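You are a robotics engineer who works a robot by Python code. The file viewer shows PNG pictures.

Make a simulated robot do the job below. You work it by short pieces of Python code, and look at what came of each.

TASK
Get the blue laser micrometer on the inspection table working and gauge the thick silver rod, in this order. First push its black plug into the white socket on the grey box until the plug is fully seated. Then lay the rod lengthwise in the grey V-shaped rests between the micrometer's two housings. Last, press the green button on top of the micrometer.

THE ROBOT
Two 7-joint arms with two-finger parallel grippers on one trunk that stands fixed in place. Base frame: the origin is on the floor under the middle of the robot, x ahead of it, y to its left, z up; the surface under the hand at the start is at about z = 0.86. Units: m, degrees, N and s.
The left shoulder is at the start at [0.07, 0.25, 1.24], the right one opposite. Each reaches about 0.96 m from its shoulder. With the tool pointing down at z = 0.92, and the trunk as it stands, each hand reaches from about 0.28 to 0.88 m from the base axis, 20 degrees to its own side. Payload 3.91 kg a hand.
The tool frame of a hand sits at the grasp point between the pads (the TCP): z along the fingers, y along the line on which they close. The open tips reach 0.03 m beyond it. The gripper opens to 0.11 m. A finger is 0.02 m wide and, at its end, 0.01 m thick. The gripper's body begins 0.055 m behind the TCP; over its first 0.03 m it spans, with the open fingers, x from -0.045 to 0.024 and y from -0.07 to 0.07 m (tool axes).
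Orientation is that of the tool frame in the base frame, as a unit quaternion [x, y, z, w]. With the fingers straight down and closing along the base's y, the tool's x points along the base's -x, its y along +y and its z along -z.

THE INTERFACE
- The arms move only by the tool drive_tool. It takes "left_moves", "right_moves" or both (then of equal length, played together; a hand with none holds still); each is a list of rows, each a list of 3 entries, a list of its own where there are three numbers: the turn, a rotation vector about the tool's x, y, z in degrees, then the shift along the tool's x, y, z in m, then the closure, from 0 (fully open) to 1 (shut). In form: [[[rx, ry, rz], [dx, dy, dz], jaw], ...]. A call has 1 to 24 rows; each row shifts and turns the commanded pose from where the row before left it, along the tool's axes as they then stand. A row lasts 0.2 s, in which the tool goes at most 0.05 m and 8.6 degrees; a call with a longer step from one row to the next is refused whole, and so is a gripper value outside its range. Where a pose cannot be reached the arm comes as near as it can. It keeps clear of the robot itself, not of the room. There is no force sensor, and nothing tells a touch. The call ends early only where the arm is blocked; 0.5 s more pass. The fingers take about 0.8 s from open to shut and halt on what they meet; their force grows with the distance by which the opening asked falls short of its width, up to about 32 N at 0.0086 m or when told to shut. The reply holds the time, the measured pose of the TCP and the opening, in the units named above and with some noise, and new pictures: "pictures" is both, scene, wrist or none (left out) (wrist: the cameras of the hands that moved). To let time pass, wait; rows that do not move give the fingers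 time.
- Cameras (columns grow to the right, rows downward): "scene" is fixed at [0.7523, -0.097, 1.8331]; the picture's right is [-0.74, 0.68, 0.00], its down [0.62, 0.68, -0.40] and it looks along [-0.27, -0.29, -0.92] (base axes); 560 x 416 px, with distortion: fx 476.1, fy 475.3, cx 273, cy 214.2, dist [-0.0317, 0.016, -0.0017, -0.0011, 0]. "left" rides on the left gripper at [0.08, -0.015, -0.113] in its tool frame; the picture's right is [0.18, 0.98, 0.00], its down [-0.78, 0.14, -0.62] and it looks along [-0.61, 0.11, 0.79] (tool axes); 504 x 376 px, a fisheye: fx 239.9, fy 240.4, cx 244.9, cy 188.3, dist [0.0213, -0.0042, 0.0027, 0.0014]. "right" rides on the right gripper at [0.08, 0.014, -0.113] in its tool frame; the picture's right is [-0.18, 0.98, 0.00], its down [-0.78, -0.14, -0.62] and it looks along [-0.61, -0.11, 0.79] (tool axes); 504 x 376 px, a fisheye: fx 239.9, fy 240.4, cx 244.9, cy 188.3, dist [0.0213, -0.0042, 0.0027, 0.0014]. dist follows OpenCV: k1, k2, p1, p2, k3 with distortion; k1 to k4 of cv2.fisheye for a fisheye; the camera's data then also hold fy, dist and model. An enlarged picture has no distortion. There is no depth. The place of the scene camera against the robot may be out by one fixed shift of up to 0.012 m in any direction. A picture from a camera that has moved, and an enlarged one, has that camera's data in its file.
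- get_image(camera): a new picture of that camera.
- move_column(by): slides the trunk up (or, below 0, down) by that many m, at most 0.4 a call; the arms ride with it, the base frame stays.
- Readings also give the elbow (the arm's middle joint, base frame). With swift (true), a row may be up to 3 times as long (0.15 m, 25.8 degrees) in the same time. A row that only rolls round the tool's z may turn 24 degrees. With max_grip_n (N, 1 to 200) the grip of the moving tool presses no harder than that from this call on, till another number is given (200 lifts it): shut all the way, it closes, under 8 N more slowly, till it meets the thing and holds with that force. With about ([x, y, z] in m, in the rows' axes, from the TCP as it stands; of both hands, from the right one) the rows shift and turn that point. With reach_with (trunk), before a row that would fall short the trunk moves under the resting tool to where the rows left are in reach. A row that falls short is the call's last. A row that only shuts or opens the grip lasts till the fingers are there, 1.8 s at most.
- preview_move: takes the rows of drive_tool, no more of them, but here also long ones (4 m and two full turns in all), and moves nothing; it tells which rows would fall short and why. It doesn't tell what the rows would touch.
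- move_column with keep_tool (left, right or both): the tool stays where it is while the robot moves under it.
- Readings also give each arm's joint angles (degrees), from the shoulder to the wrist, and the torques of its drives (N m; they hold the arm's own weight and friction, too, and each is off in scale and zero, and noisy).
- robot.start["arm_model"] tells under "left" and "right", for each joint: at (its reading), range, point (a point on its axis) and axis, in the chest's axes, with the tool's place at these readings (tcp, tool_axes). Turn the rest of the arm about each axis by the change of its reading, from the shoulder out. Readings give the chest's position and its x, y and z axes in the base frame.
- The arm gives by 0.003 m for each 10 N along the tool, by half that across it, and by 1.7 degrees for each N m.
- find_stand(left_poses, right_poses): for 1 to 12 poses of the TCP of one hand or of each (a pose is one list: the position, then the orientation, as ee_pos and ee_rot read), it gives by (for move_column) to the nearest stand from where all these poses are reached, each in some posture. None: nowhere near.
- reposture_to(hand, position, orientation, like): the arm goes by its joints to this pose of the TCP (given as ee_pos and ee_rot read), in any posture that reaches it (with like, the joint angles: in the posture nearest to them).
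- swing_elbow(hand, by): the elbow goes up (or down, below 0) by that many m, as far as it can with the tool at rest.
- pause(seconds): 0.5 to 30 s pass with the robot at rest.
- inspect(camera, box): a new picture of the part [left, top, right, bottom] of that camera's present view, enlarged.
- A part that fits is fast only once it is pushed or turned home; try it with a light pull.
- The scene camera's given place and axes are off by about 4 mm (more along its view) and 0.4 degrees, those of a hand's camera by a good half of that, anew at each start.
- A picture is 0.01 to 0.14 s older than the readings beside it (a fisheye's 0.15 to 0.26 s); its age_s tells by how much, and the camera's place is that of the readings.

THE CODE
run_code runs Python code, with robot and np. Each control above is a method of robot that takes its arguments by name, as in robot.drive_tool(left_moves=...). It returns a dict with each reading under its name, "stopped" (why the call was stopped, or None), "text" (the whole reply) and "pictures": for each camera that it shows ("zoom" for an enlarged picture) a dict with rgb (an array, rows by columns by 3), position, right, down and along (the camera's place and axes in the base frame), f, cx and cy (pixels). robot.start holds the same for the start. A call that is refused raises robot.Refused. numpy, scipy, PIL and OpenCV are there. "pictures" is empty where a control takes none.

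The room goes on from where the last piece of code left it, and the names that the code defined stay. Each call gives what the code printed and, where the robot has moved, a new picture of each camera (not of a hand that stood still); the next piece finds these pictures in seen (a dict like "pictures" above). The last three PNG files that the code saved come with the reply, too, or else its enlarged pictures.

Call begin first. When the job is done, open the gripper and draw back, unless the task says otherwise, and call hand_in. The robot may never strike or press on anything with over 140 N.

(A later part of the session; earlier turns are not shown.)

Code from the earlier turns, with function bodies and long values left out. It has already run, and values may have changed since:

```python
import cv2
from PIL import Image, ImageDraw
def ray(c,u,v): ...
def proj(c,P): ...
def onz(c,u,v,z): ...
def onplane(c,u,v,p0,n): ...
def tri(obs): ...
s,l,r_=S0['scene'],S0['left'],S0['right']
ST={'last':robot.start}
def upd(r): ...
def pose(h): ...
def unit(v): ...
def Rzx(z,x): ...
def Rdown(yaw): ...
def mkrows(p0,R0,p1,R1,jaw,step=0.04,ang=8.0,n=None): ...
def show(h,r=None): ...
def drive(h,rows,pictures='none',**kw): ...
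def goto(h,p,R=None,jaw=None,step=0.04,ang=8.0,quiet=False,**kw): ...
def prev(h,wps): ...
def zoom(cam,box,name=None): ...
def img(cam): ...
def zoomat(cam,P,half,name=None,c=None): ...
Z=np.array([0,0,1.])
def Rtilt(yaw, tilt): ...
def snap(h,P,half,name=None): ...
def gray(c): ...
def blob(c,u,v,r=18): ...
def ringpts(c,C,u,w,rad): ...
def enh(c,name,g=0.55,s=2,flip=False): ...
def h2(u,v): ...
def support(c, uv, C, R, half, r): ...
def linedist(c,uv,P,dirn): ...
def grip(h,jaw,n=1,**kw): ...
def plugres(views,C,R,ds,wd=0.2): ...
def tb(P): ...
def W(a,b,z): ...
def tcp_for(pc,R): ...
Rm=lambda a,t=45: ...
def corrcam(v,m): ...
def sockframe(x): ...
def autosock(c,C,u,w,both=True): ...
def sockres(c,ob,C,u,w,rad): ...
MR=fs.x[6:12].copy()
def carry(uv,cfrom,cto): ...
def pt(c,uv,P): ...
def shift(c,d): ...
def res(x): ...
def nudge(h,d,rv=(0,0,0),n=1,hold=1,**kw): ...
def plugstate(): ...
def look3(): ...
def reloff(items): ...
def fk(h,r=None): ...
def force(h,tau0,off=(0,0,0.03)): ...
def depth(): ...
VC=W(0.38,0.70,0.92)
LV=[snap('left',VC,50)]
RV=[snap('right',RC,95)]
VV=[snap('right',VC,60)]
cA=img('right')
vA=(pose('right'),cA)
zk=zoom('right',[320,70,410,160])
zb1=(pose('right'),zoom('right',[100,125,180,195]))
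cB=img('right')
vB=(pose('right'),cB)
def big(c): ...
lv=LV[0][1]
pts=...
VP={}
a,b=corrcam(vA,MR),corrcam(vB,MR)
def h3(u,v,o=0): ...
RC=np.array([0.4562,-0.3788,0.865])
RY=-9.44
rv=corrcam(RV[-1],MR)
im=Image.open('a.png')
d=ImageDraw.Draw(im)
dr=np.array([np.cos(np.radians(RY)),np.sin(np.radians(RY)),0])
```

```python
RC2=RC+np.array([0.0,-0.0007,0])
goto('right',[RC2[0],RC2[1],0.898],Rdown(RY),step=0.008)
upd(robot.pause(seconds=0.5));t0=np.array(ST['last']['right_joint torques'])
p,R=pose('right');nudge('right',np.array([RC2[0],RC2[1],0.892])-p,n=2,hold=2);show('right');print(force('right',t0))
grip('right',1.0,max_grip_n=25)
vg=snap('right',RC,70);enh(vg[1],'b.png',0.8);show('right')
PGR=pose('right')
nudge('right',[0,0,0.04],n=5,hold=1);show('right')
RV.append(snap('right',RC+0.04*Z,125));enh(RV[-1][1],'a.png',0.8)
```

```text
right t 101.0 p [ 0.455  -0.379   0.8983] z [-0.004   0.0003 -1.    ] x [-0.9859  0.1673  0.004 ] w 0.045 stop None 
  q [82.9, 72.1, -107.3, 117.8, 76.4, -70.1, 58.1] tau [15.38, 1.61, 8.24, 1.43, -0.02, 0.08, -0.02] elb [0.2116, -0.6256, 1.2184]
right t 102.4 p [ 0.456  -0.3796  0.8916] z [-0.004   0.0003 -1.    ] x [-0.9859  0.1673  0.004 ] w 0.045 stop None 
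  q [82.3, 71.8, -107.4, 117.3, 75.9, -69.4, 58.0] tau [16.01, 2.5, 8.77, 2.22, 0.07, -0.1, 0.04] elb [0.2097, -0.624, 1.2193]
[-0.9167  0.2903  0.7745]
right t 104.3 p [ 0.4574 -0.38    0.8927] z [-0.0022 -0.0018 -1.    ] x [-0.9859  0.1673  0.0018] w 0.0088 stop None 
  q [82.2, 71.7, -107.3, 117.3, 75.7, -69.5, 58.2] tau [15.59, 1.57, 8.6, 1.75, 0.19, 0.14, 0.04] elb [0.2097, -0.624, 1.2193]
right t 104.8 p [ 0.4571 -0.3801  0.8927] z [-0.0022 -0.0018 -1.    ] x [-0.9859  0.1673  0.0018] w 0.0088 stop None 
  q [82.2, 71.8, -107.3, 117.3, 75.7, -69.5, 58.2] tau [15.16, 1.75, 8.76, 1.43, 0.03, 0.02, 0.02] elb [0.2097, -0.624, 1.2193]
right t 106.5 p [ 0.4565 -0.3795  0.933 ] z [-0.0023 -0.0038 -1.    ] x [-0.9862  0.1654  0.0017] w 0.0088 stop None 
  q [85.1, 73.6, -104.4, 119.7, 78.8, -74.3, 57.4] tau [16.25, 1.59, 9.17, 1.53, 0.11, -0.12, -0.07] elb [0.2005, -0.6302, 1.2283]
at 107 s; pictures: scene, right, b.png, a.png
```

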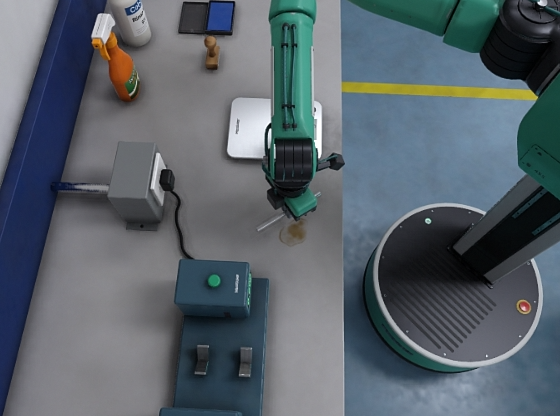

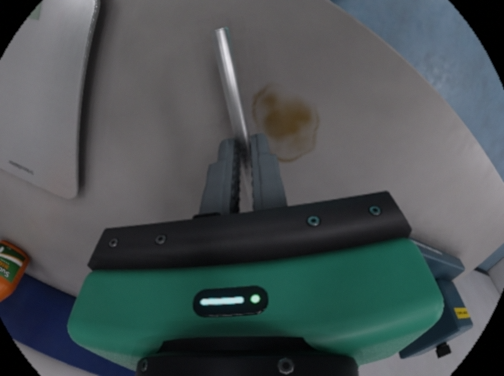

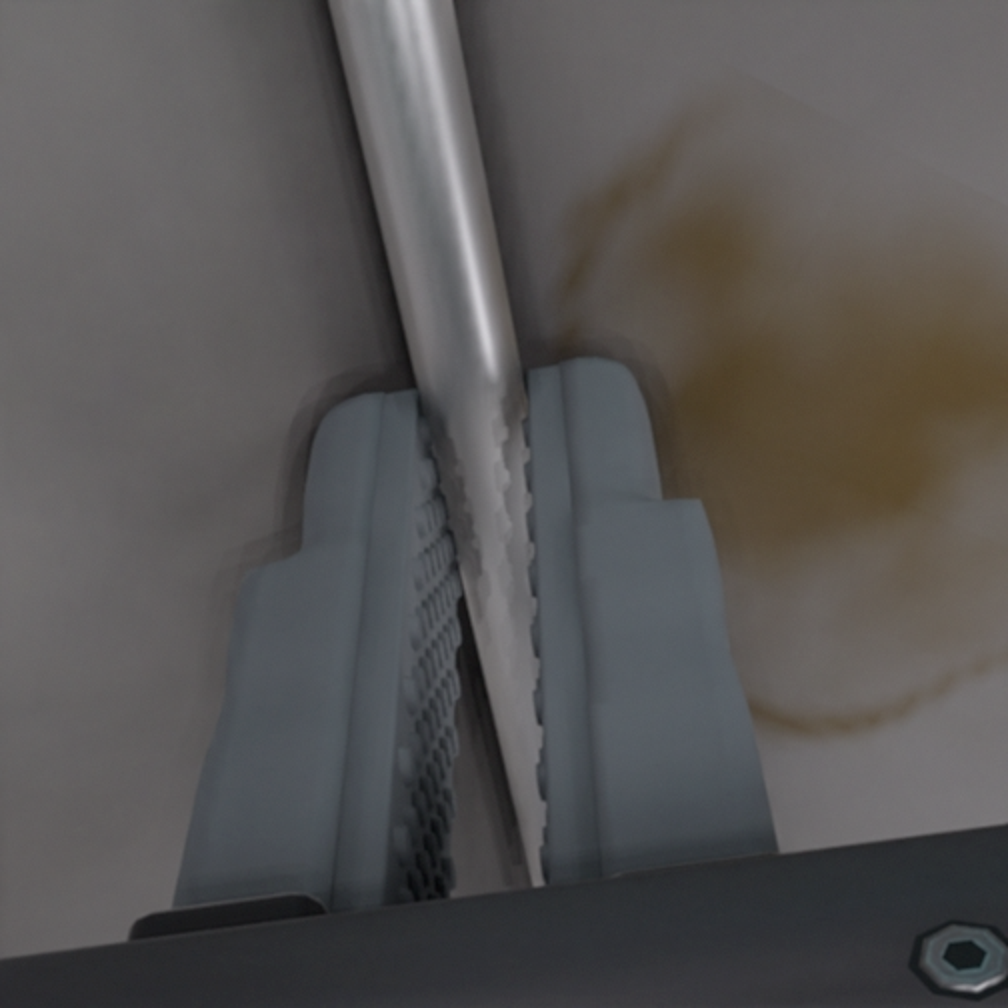

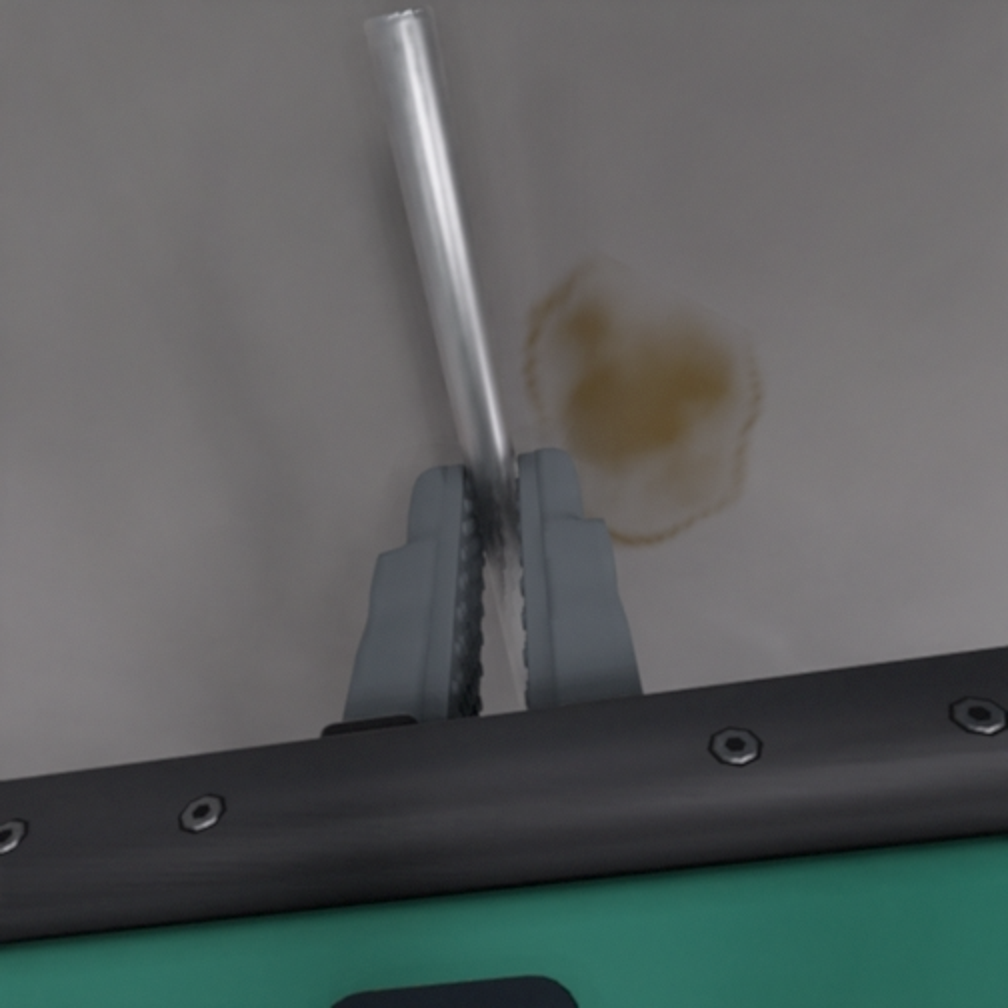

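```python
def rodend():
    c=zoom('right',[195,5,255,65]);return c
e1=rodend();upd(robot.pause(seconds=2));e2=rodend()
print(cv2.phaseCorrelate(gray(e1),gray(e2)),ST['last']['right_width'])
RVR=Rdown(-45)
wps=[(W(0.10,0.56,0.985),Rdown(-30)),(W(0.16,0.545,0.99),RVR),(W(0.3754,0.545,0.99),RVR),(W(0.3754,0.6945,0.99),RVR),(W(0.3754,0.6945,0.943),RVR)]
prev('right',wps)
for p,R in wps[:3]: goto('right',p,R,step=0.015,ang=4)
e3=rodend()
Image.fromarray(np.hstack([e1['rgb'],e3['rgb']])).save('a.png')
```

```text
((0.1408177481445989, -0.004521130660180006), 0.942595614570658) 0.0088
every row is in reach
right t 110.7 p [ 0.4651 -0.3289  0.9858] z [-0.001  -0.0039 -1.    ] x [-0.8678  0.4969 -0.001 ] w 0.0088 stop None 
  q [91.2, 68.3, -102.4, 122.9, 84.1, -80.5, 84.8] tau [17.11, 0.01, 9.5, 0.98, 0.08, 0.09, 0.02] elb [0.2371, -0.6145, 1.2413]
right t 112.2 p [ 0.4957 -0.2764  0.9898] z [-0.0003  0.0045 -1.    ] x [-0.7068  0.7074  0.0034] w 0.0088 stop None 
  q [90.2, 59.4, -99.9, 119.0, 85.3, -81.0, 104.9] tau [19.41, 1.05, 9.89, 0.88, -0.09, 0.07, -0.03] elb [0.2925, -0.5845, 1.2392]
right t 115.9 p [ 0.6477 -0.1263  0.9884] z [ 0.0037 -0.0015 -1.    ] x [-0.7081  0.7061 -0.0037] w 0.0088 stop None 
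  q [88.8, 28.8, -97.1, 86.3, 89.0, -82.1, 102.6] tau [28.74, 0.35, 9.96, 0.34, -0.01, 0.09, -0.06] elb [0.4288, -0.4255, 1.2282]
at 116 s; pictures: scene, right, a.png
```

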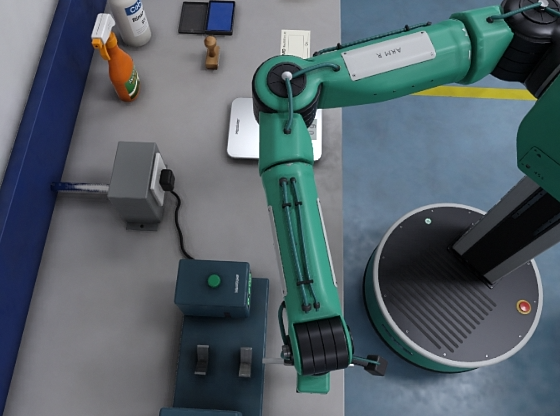

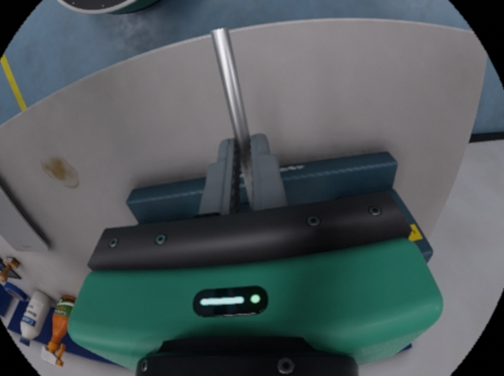

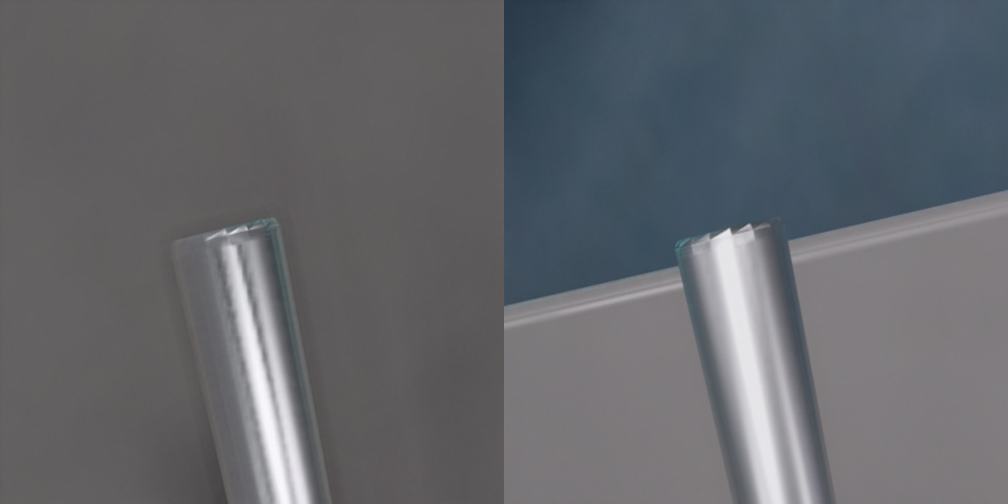

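```python
goto('right',*wps[3],step=0.012,ang=4)
prev('left',[([0.50,0.10,1.12],Rtilt(-60,35)),(W(0.395,0.42,0.98),Rtilt(-55,52))])
goto('left',[0.50,0.10,1.12],Rtilt(-60,35),step=0.03,ang=5)
goto('left',W(0.395,0.42,0.98),Rtilt(-55,52),step=0.025,ang=5)
def flipsave(c,name,g=0.7):
    c=dict(c);c['rgb']=c['rgb'][::-1,::-1];enh(c,name,g)
v=snap('left',W(0.3754,0.6945,0.97),85);flipsave(v[1],'a.png')
v2=snap('right',W(0.3754,0.66,0.92),90);enh(v2[1],'b.png',0.7);show('right')
```

```text
right t 118.9 p [ 0.7542 -0.2338  0.9906] z [-0.0008 -0.0018 -1.    ] x [-0.7049  0.7093 -0.0008] w 0.0088 stop None 
  q [88.4, 27.9, -96.7, 61.4, 92.2, -82.6, 78.6] tau [32.22, -0.54, 9.32, -0.22, 0.25, -0.02, 0.03] elb [0.4349, -0.4169, 1.2307]
every row is in reach
left t 120.8 p [0.4982 0.0999 1.1203] z [ 0.2847 -0.4897 -0.8241] x [-0.4148  0.7121 -0.5664] w 0.1098 stop None 
  q [113.8, 49.0, -111.0, 128.0, -91.5, 45.5, -158.8] tau [17.56, -0.93, 10.94, -2.51, -0.74, -0.27, 0.18] elb [0.3244, 0.5402, 1.3482]
left t 123.8 p [ 0.5786 -0.0261  0.9824] z [ 0.4506 -0.6478 -0.6143] x [-0.3531  0.5026 -0.7891] w 0.1098 stop None 
  q [82.0, 32.5, -103.7, 111.3, -143.0, 33.2, -128.3] tau [23.51, 2.8, 11.23, 0.9, -0.89, -0.31, 0.19] elb [0.4143, 0.4503, 1.1951]
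right t 124.8 p [ 0.7559 -0.2359  0.9912] z [-0.0018  0.0008 -1.    ] x [-0.7068  0.7075  0.0018] w 0.0088 stop None 
  q [87.8, 27.9, -96.3, 61.2, 91.8, -82.5, 78.3] tau [31.16, 0.86, 8.73, -0.36, 0.13, -0.06, -0.01] elb [0.4299, -0.4186, 1.2322]
at 125 s; pictures: scene, right, left, a.png, b.png
```

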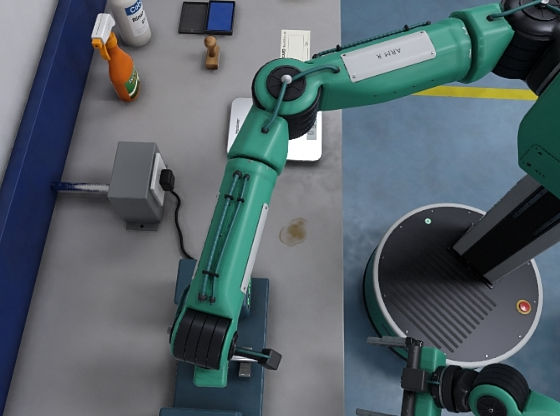

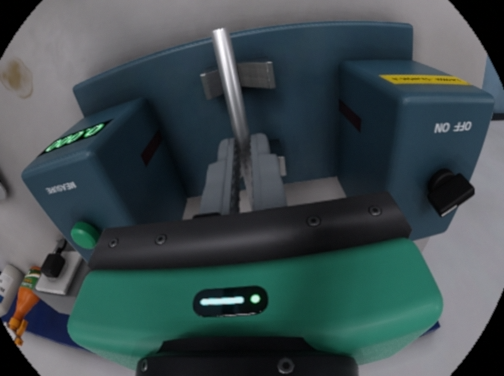

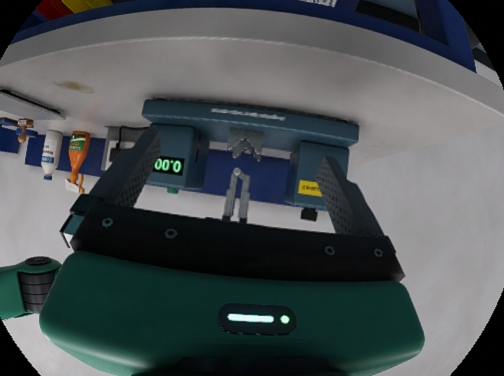

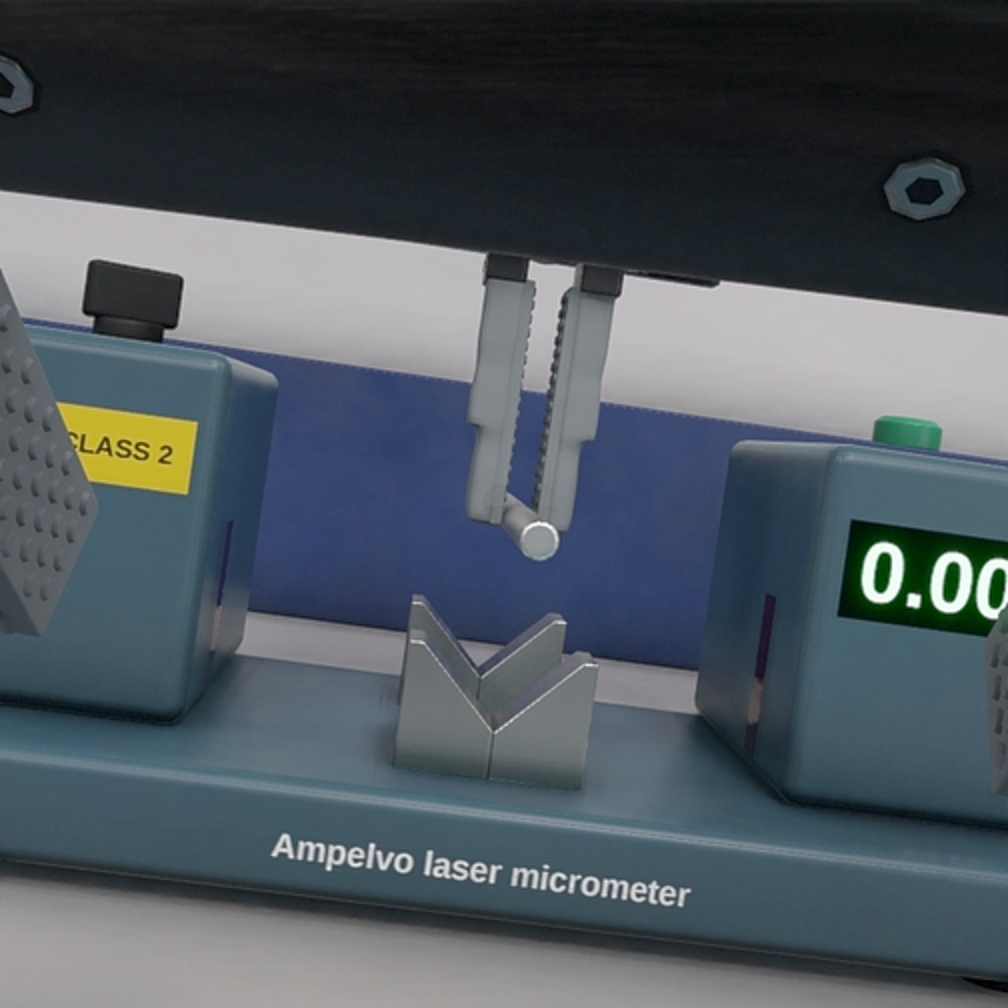

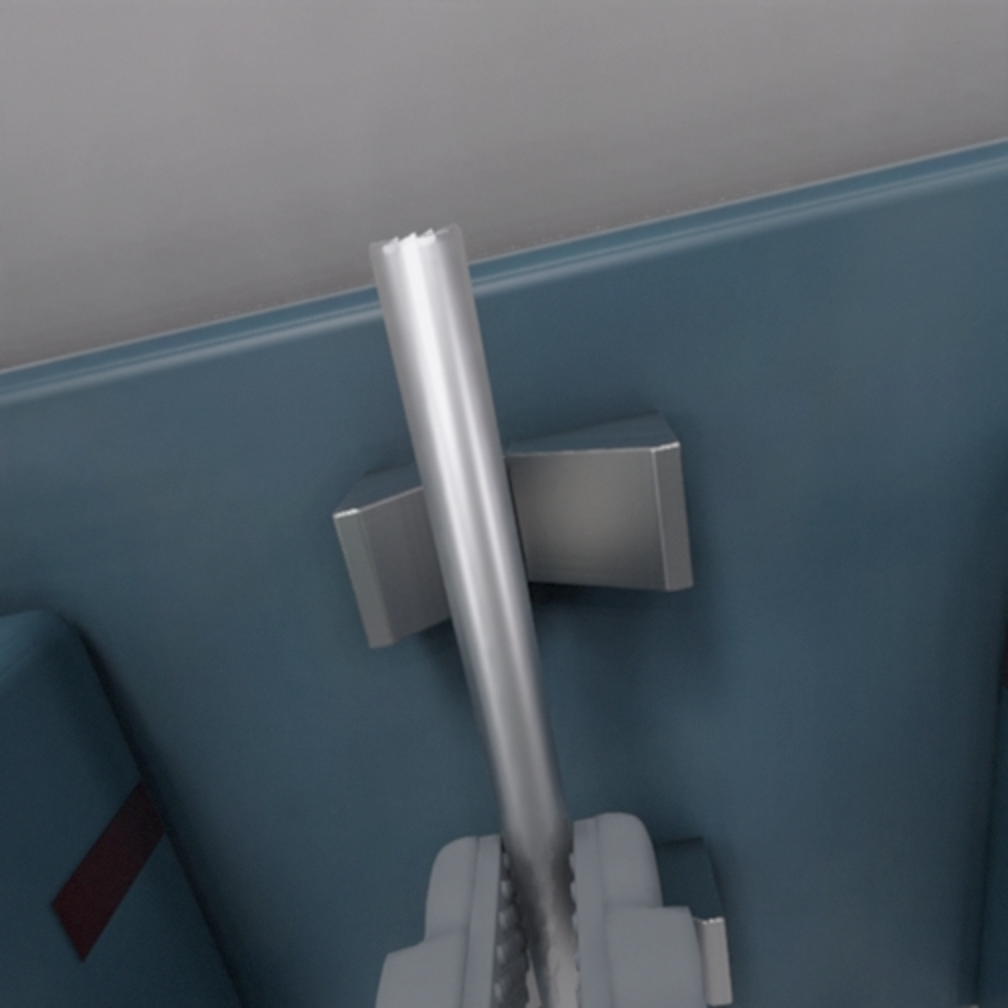

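```python
cc=corrcam(v2,MR);print(tb(pose('right')[0]))
print('V tops',tb(onz(cc,*h2(334,515),0.930)),tb(onz(cc,*h2(680,443),0.930)))
zr=pose('right')[0][2]-0.0277
print('rod',tb(onz(cc,*h2(415,240),zr)),tb(onz(cc,*h2(532,800),zr)))
goto('right',W(0.3754,0.6945,0.953),RVR,step=0.008)
v=snap('left',W(0.3754,0.6945,0.955),80);flipsave(v[1],'a.png')
v2=snap('right',W(0.3754,0.66,0.92),90);enh(v2[1],'b.png',0.7);show('right');print(tb(pose('right')[0]))
```

```text
[0.3746 0.6976 0.9912]
V tops [0.3507 0.6469 0.93  ] [0.4026 0.6463 0.93  ]
rod [0.3738 0.6176 0.9635] [0.3748 0.6819 0.9635]
right t 127.6 p [ 0.7543 -0.2313  0.9505] z [-0.0082  0.0012 -1.    ] x [-0.708   0.7061  0.0066] w 0.0088 stop None 
  q [84.4, 27.1, -95.4, 60.1, 89.7, -80.8, 78.3] tau [30.47, 0.44, 8.98, -0.42, 0.11, -0.1, -0.03] elb [0.4346, -0.4132, 1.2052]
right t 128.6 p [ 0.7547 -0.2317  0.9508] z [-0.006 -0.004 -1.   ] x [-0.7068  0.7075  0.0014] w 0.0088 stop None 
  q [84.5, 27.1, -95.5, 60.1, 89.5, -80.8, 78.4] tau [31.03, 0.33, 8.75, -0.17, 0.15, -0.01, -0.04] elb [0.4297, -0.4119, 1.2048]
[0.3767 0.6938 0.9508]
at 129 s; pictures: scene, right, a.png, b.png
```

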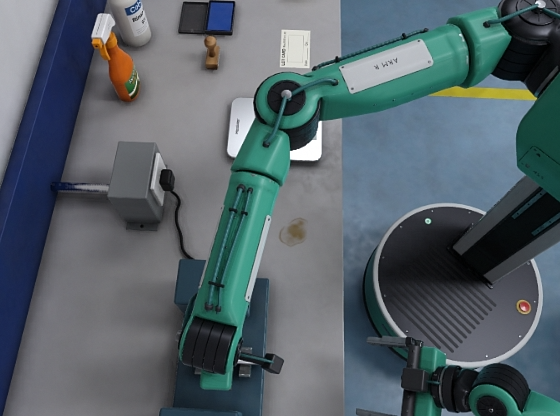

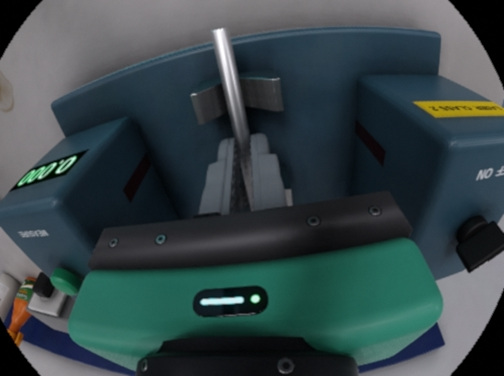

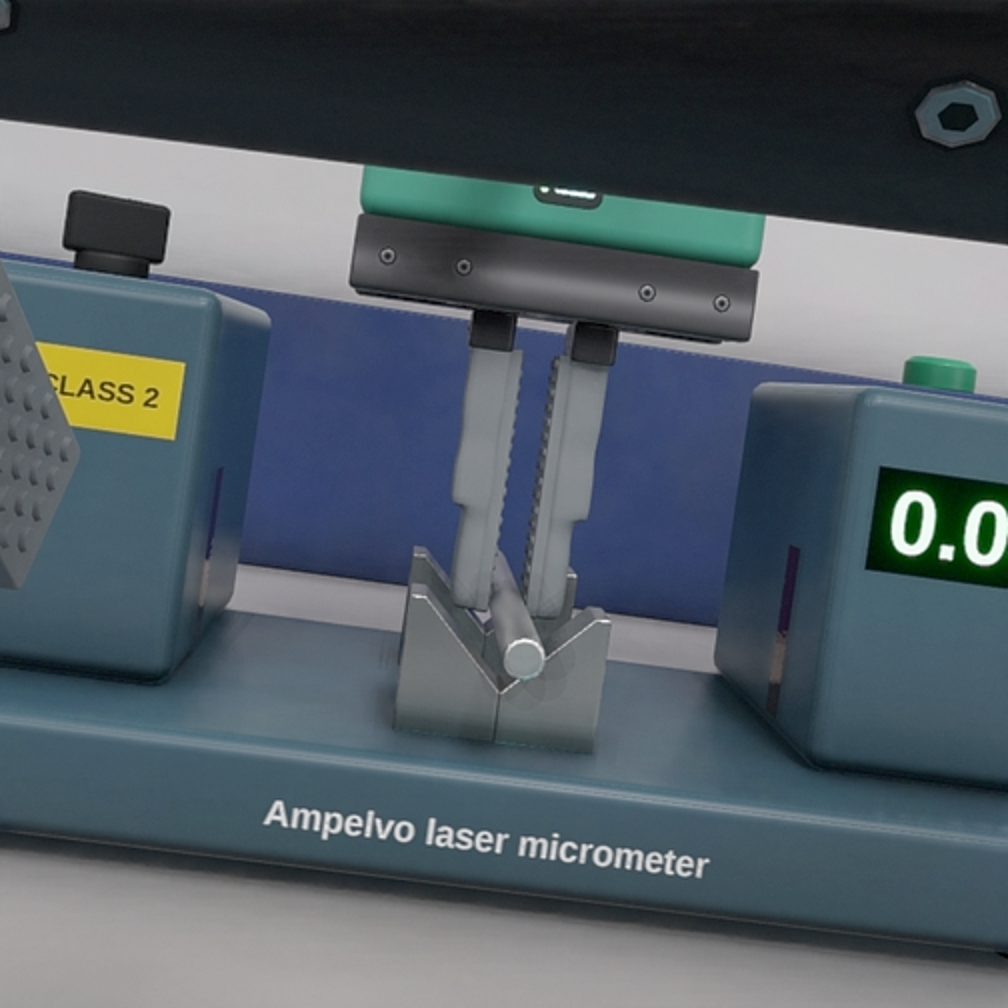

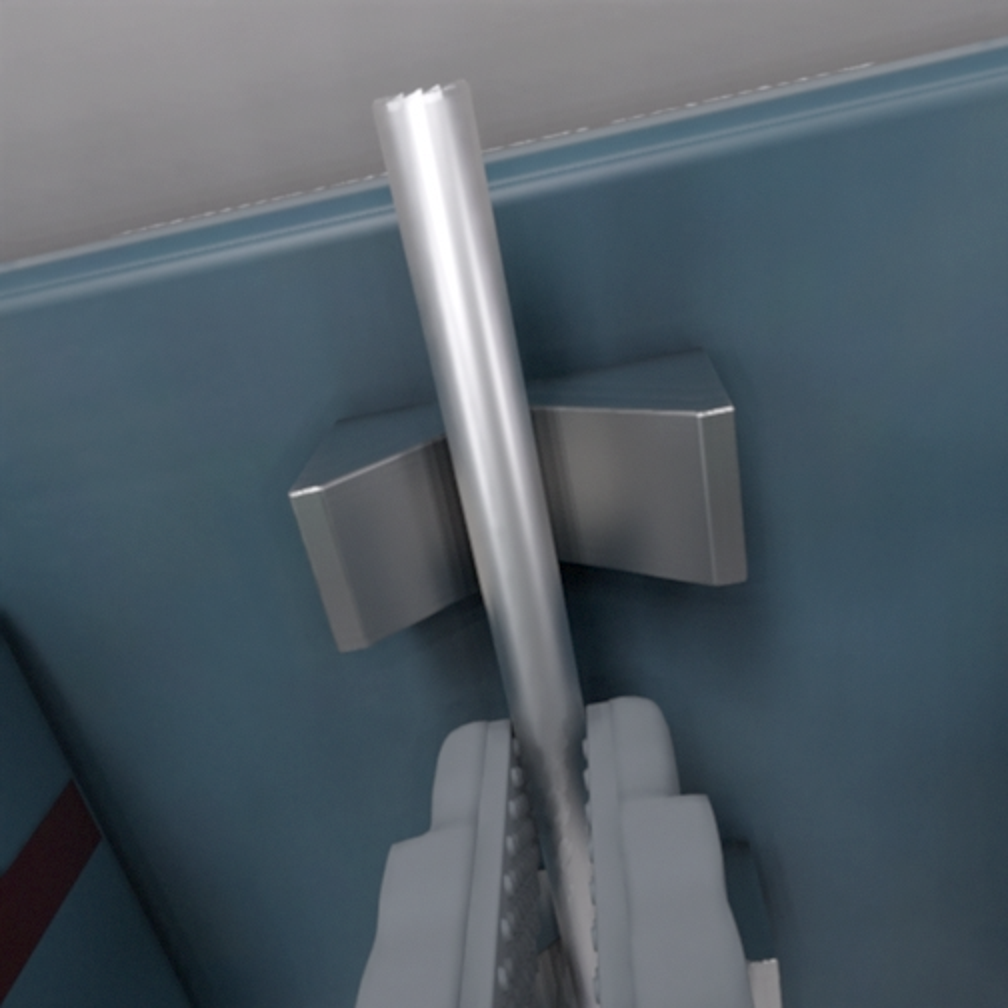

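```python
cc=corrcam(v2,MR)
a1,a2=tb(onz(cc,*h2(290,494),0.930)),tb(onz(cc,*h2(733,408),0.930));print(a1,a2,(a1+a2)/2)
zr=pose('right')[0][2]-0.0277
print('rod',tb(onz(cc,*h2(421,98),zr)),tb(onz(cc,*h2(542,690),zr)))
t0=np.array(ST['last']['right_joint torques'])
for i in range(4):
    nudge('right',[0,0,-0.0025],n=1,hold=2);F=force('right',t0);print(tb(pose('right')[0]),F,ST['last']['right_width'])
    if F[2]<-4:break
v=snap('left',W(0.3754,0.66,0.925),36);flipsave(v[1],'a.png')
v2=snap('right',W(0.3754,0.66,0.92),90);enh(v2[1],'b.png',0.7);show('right');print(tb(pose('right')[0]))
```

```text
[0.3512 0.6472 0.93  ] [0.403  0.6466 0.93  ] [0.3771 0.6469 0.93  ]
rod [0.3746 0.614  0.9231] [0.3753 0.6795 0.9231]
[0.3759 0.6934 0.9489] [ 0.5342 -0.0593 -0.0373] 0.0088
[0.3751 0.6927 0.9468] [ 0.9154 -0.0121 -0.4838] 0.0088
[0.3761 0.6911 0.9442] [ 0.5044 -0.3143  1.186 ] 0.0088
[0.3761 0.692  0.9437] [-0.6383 -1.2787 -2.4535] 0.0088
right t 133.8 p [ 0.7531 -0.2309  0.9437] z [-0.0045 -0.0003 -1.    ] x [-0.7081  0.7061  0.0029] w 0.0088 stop None 
  q [83.6, 27.0, -95.2, 59.9, 89.1, -80.2, 78.2] tau [28.09, 1.82, 7.48, -0.32, -0.04, -0.45, 0.1] elb [0.435, -0.4144, 1.201]
[0.3761 0.6921 0.9437]
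at 134 s; pictures: scene, right, a.png, b.png
```

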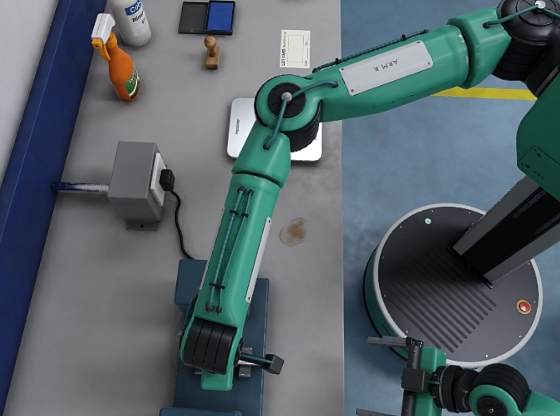

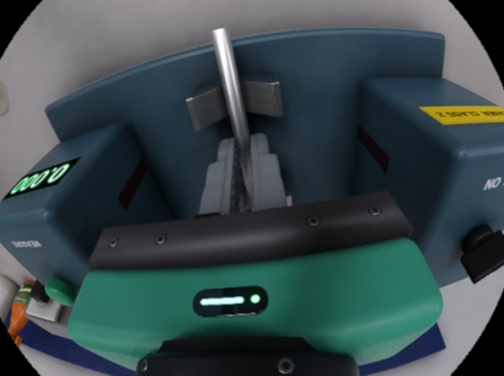

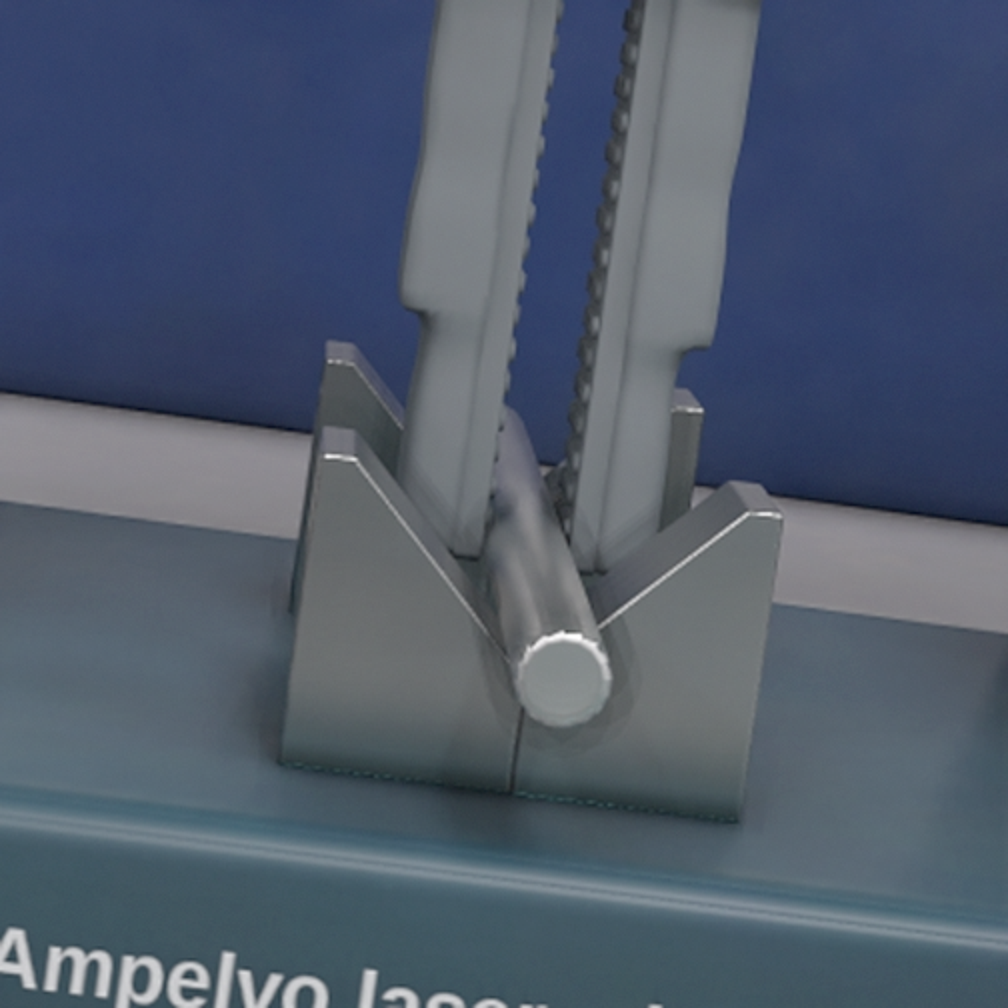

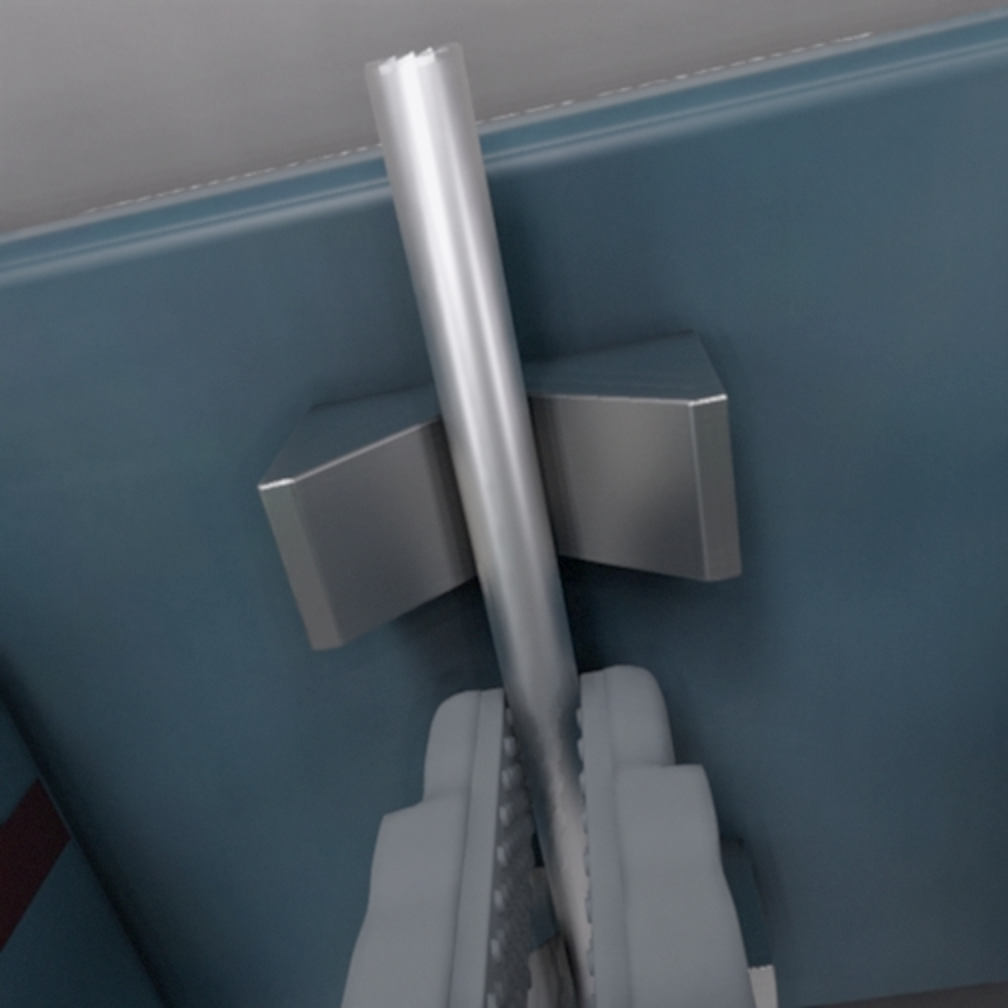

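```python
grip('right',1-0.016/0.11,n=2)
grip('right',1-0.04/0.11)
nudge('right',[0,0,0.13],n=9,hold=1);show('right')
v=snap('left',W(0.3754,0.66,0.925),36);flipsave(v[1],'a.png')
v2=snap('right',W(0.3754,0.69,0.915),85);enh(v2[1],'b.png',0.7)
BT=np.array([0.6771,-0.3351,1.0096]);print(tb(BT))
zb2=snap('right',BT,40)
im=Image.fromarray(np.hstack([zb1[1]['rgb'],zb2[1]['rgb']]));im.save('c.png')
```

```text
right t 134.6 p [ 0.7535 -0.2313  0.9419] z [-0.0045 -0.0003 -1.    ] x [-0.7081  0.7061  0.0029] w 0.016 stop None 
  q [83.5, 27.0, -95.2, 59.8, 89.1, -80.1, 78.2] tau [30.78, 0.45, 8.52, -0.03, 0.03, 0.04, -0.02] elb [0.4349, -0.4125, 1.1994]
right t 135.2 p [ 0.7535 -0.2314  0.9418] z [-0.0055  0.0023 -1.    ] x [-0.7067  0.7074  0.0055] w 0.0397 stop None 
  q [83.5, 27.0, -95.2, 59.8, 89.1, -80.2, 78.1] tau [30.68, 1.24, 8.61, -0.07, 0.02, -0.02, 0.08] elb [0.4349, -0.4125, 1.1994]
right t 137.7 p [ 0.7539 -0.2323  1.0701] z [-0.0063  0.0004 -1.    ] x [-0.7067  0.7075  0.0048] w 0.0397 stop None 
  q [93.5, 28.1, -93.3, 62.2, 93.6, -90.1, 79.0] tau [30.48, -0.4, 8.57, -0.61, 0.0, 0.03, 0.04] elb [0.4322, -0.4213, 1.2619]
[0.2489 0.7133 1.0096]
at 139 s; pictures: scene, right, a.png, b.png, c.png
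```

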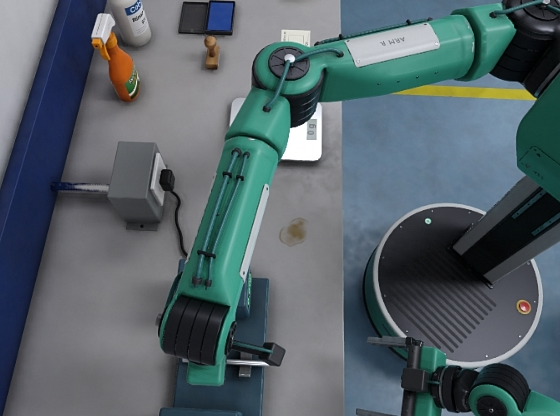

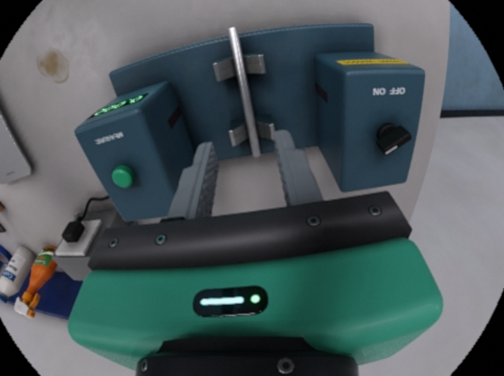

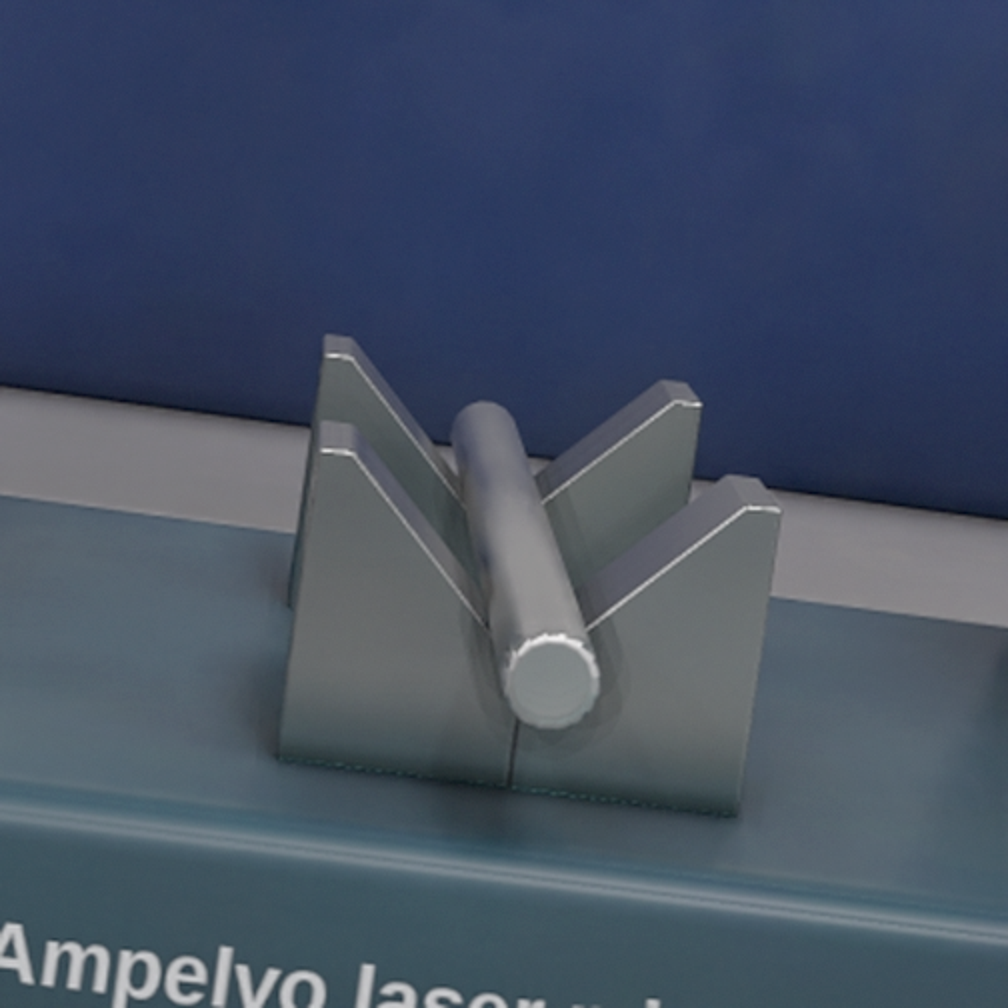

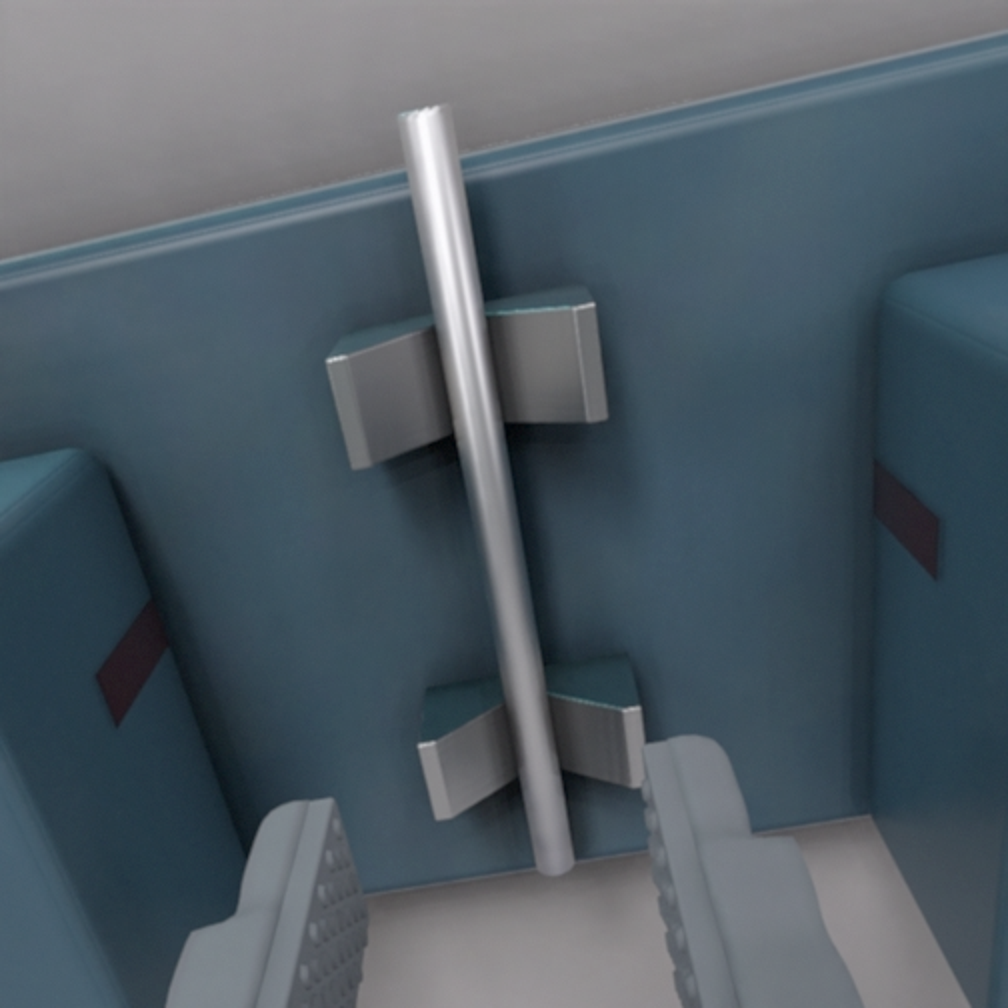

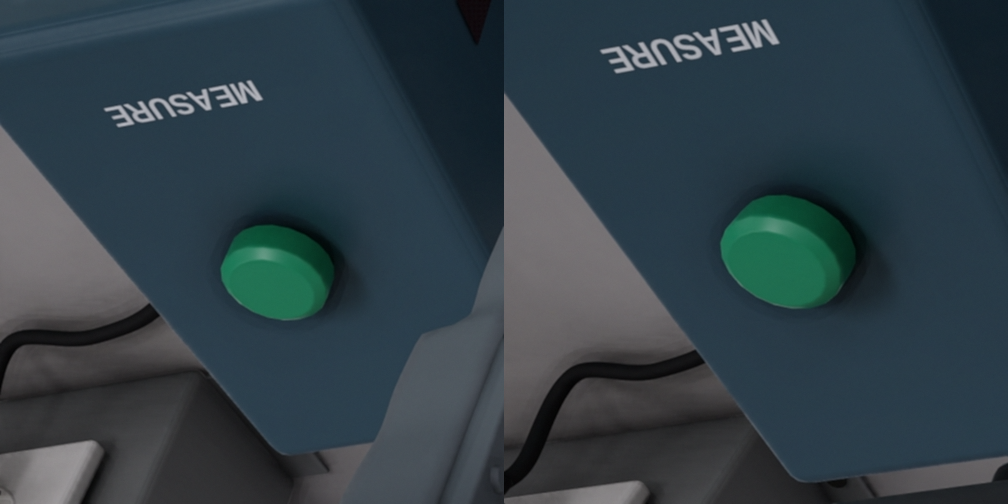

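```python
goto('right',[BT[0],BT[1],1.085],RVR,jaw=1.0,step=0.02)
goto('left',W(0.30,0.42,1.02),Rtilt(-55,55),step=0.02,ang=5)
goto('right',[BT[0],BT[1],1.058],RVR,step=0.01)
zb3=snap('right',BT,50);enh(zb3[1],'a.png',0.8)
zb4=snap('left',BT-0.01*Z,50);enh(zb4[1],'b.png',0.7);show('right')
```

```text
right t 141.1 p [ 0.6752 -0.333   1.0868] z [ 0.0022 -0.0052 -1.    ] x [-0.7081  0.7061 -0.0052] w 0.0 stop None 
  q [95.9, 47.0, -93.4, 82.3, 93.4, -91.2, 80.2] tau [25.77, -1.23, 9.33, -0.96, 0.13, -0.12, 0.12] elb [0.3552, -0.531, 1.2701]
left t 143.3 p [ 0.5071 -0.0908  1.0173] z [ 0.4684 -0.6704 -0.5755] x [-0.3258  0.4744 -0.8178] w 0.1098 stop None 
  q [79.4, 25.8, -97.5, 120.4, -150.8, 47.8, -118.9] tau [20.49, 2.54, 11.53, 2.48, -1.19, -0.32, 0.22] elb [0.4317, 0.4067, 1.1697]
right t 144.5 p [ 0.6788 -0.3368  1.0569] z [ 0.0011 -0.0026 -1.    ] x [-0.7049  0.7093 -0.0026] w 0.0 stop None 
  q [94.5, 46.9, -95.3, 81.6, 93.1, -88.3, 79.6] tau [25.8, -0.05, 10.29, -0.61, -0.08, 0.11, 0.03] elb [0.3595, -0.5271, 1.2625]
right t 145.5 p [ 0.6785 -0.3367  1.0568] z [ 0.0011 -0.0026 -1.    ] x [-0.7068  0.7075 -0.0026] w 0.0 stop None 
  q [94.5, 46.9, -95.3, 81.7, 93.0, -88.3, 79.6] tau [26.01, -0.5, 10.16, -0.5, 0.04, 0.07, 0.06] elb [0.3558, -0.5327, 1.2571]
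at 146 s; pictures: scene, right, left, a.png, b.png
```

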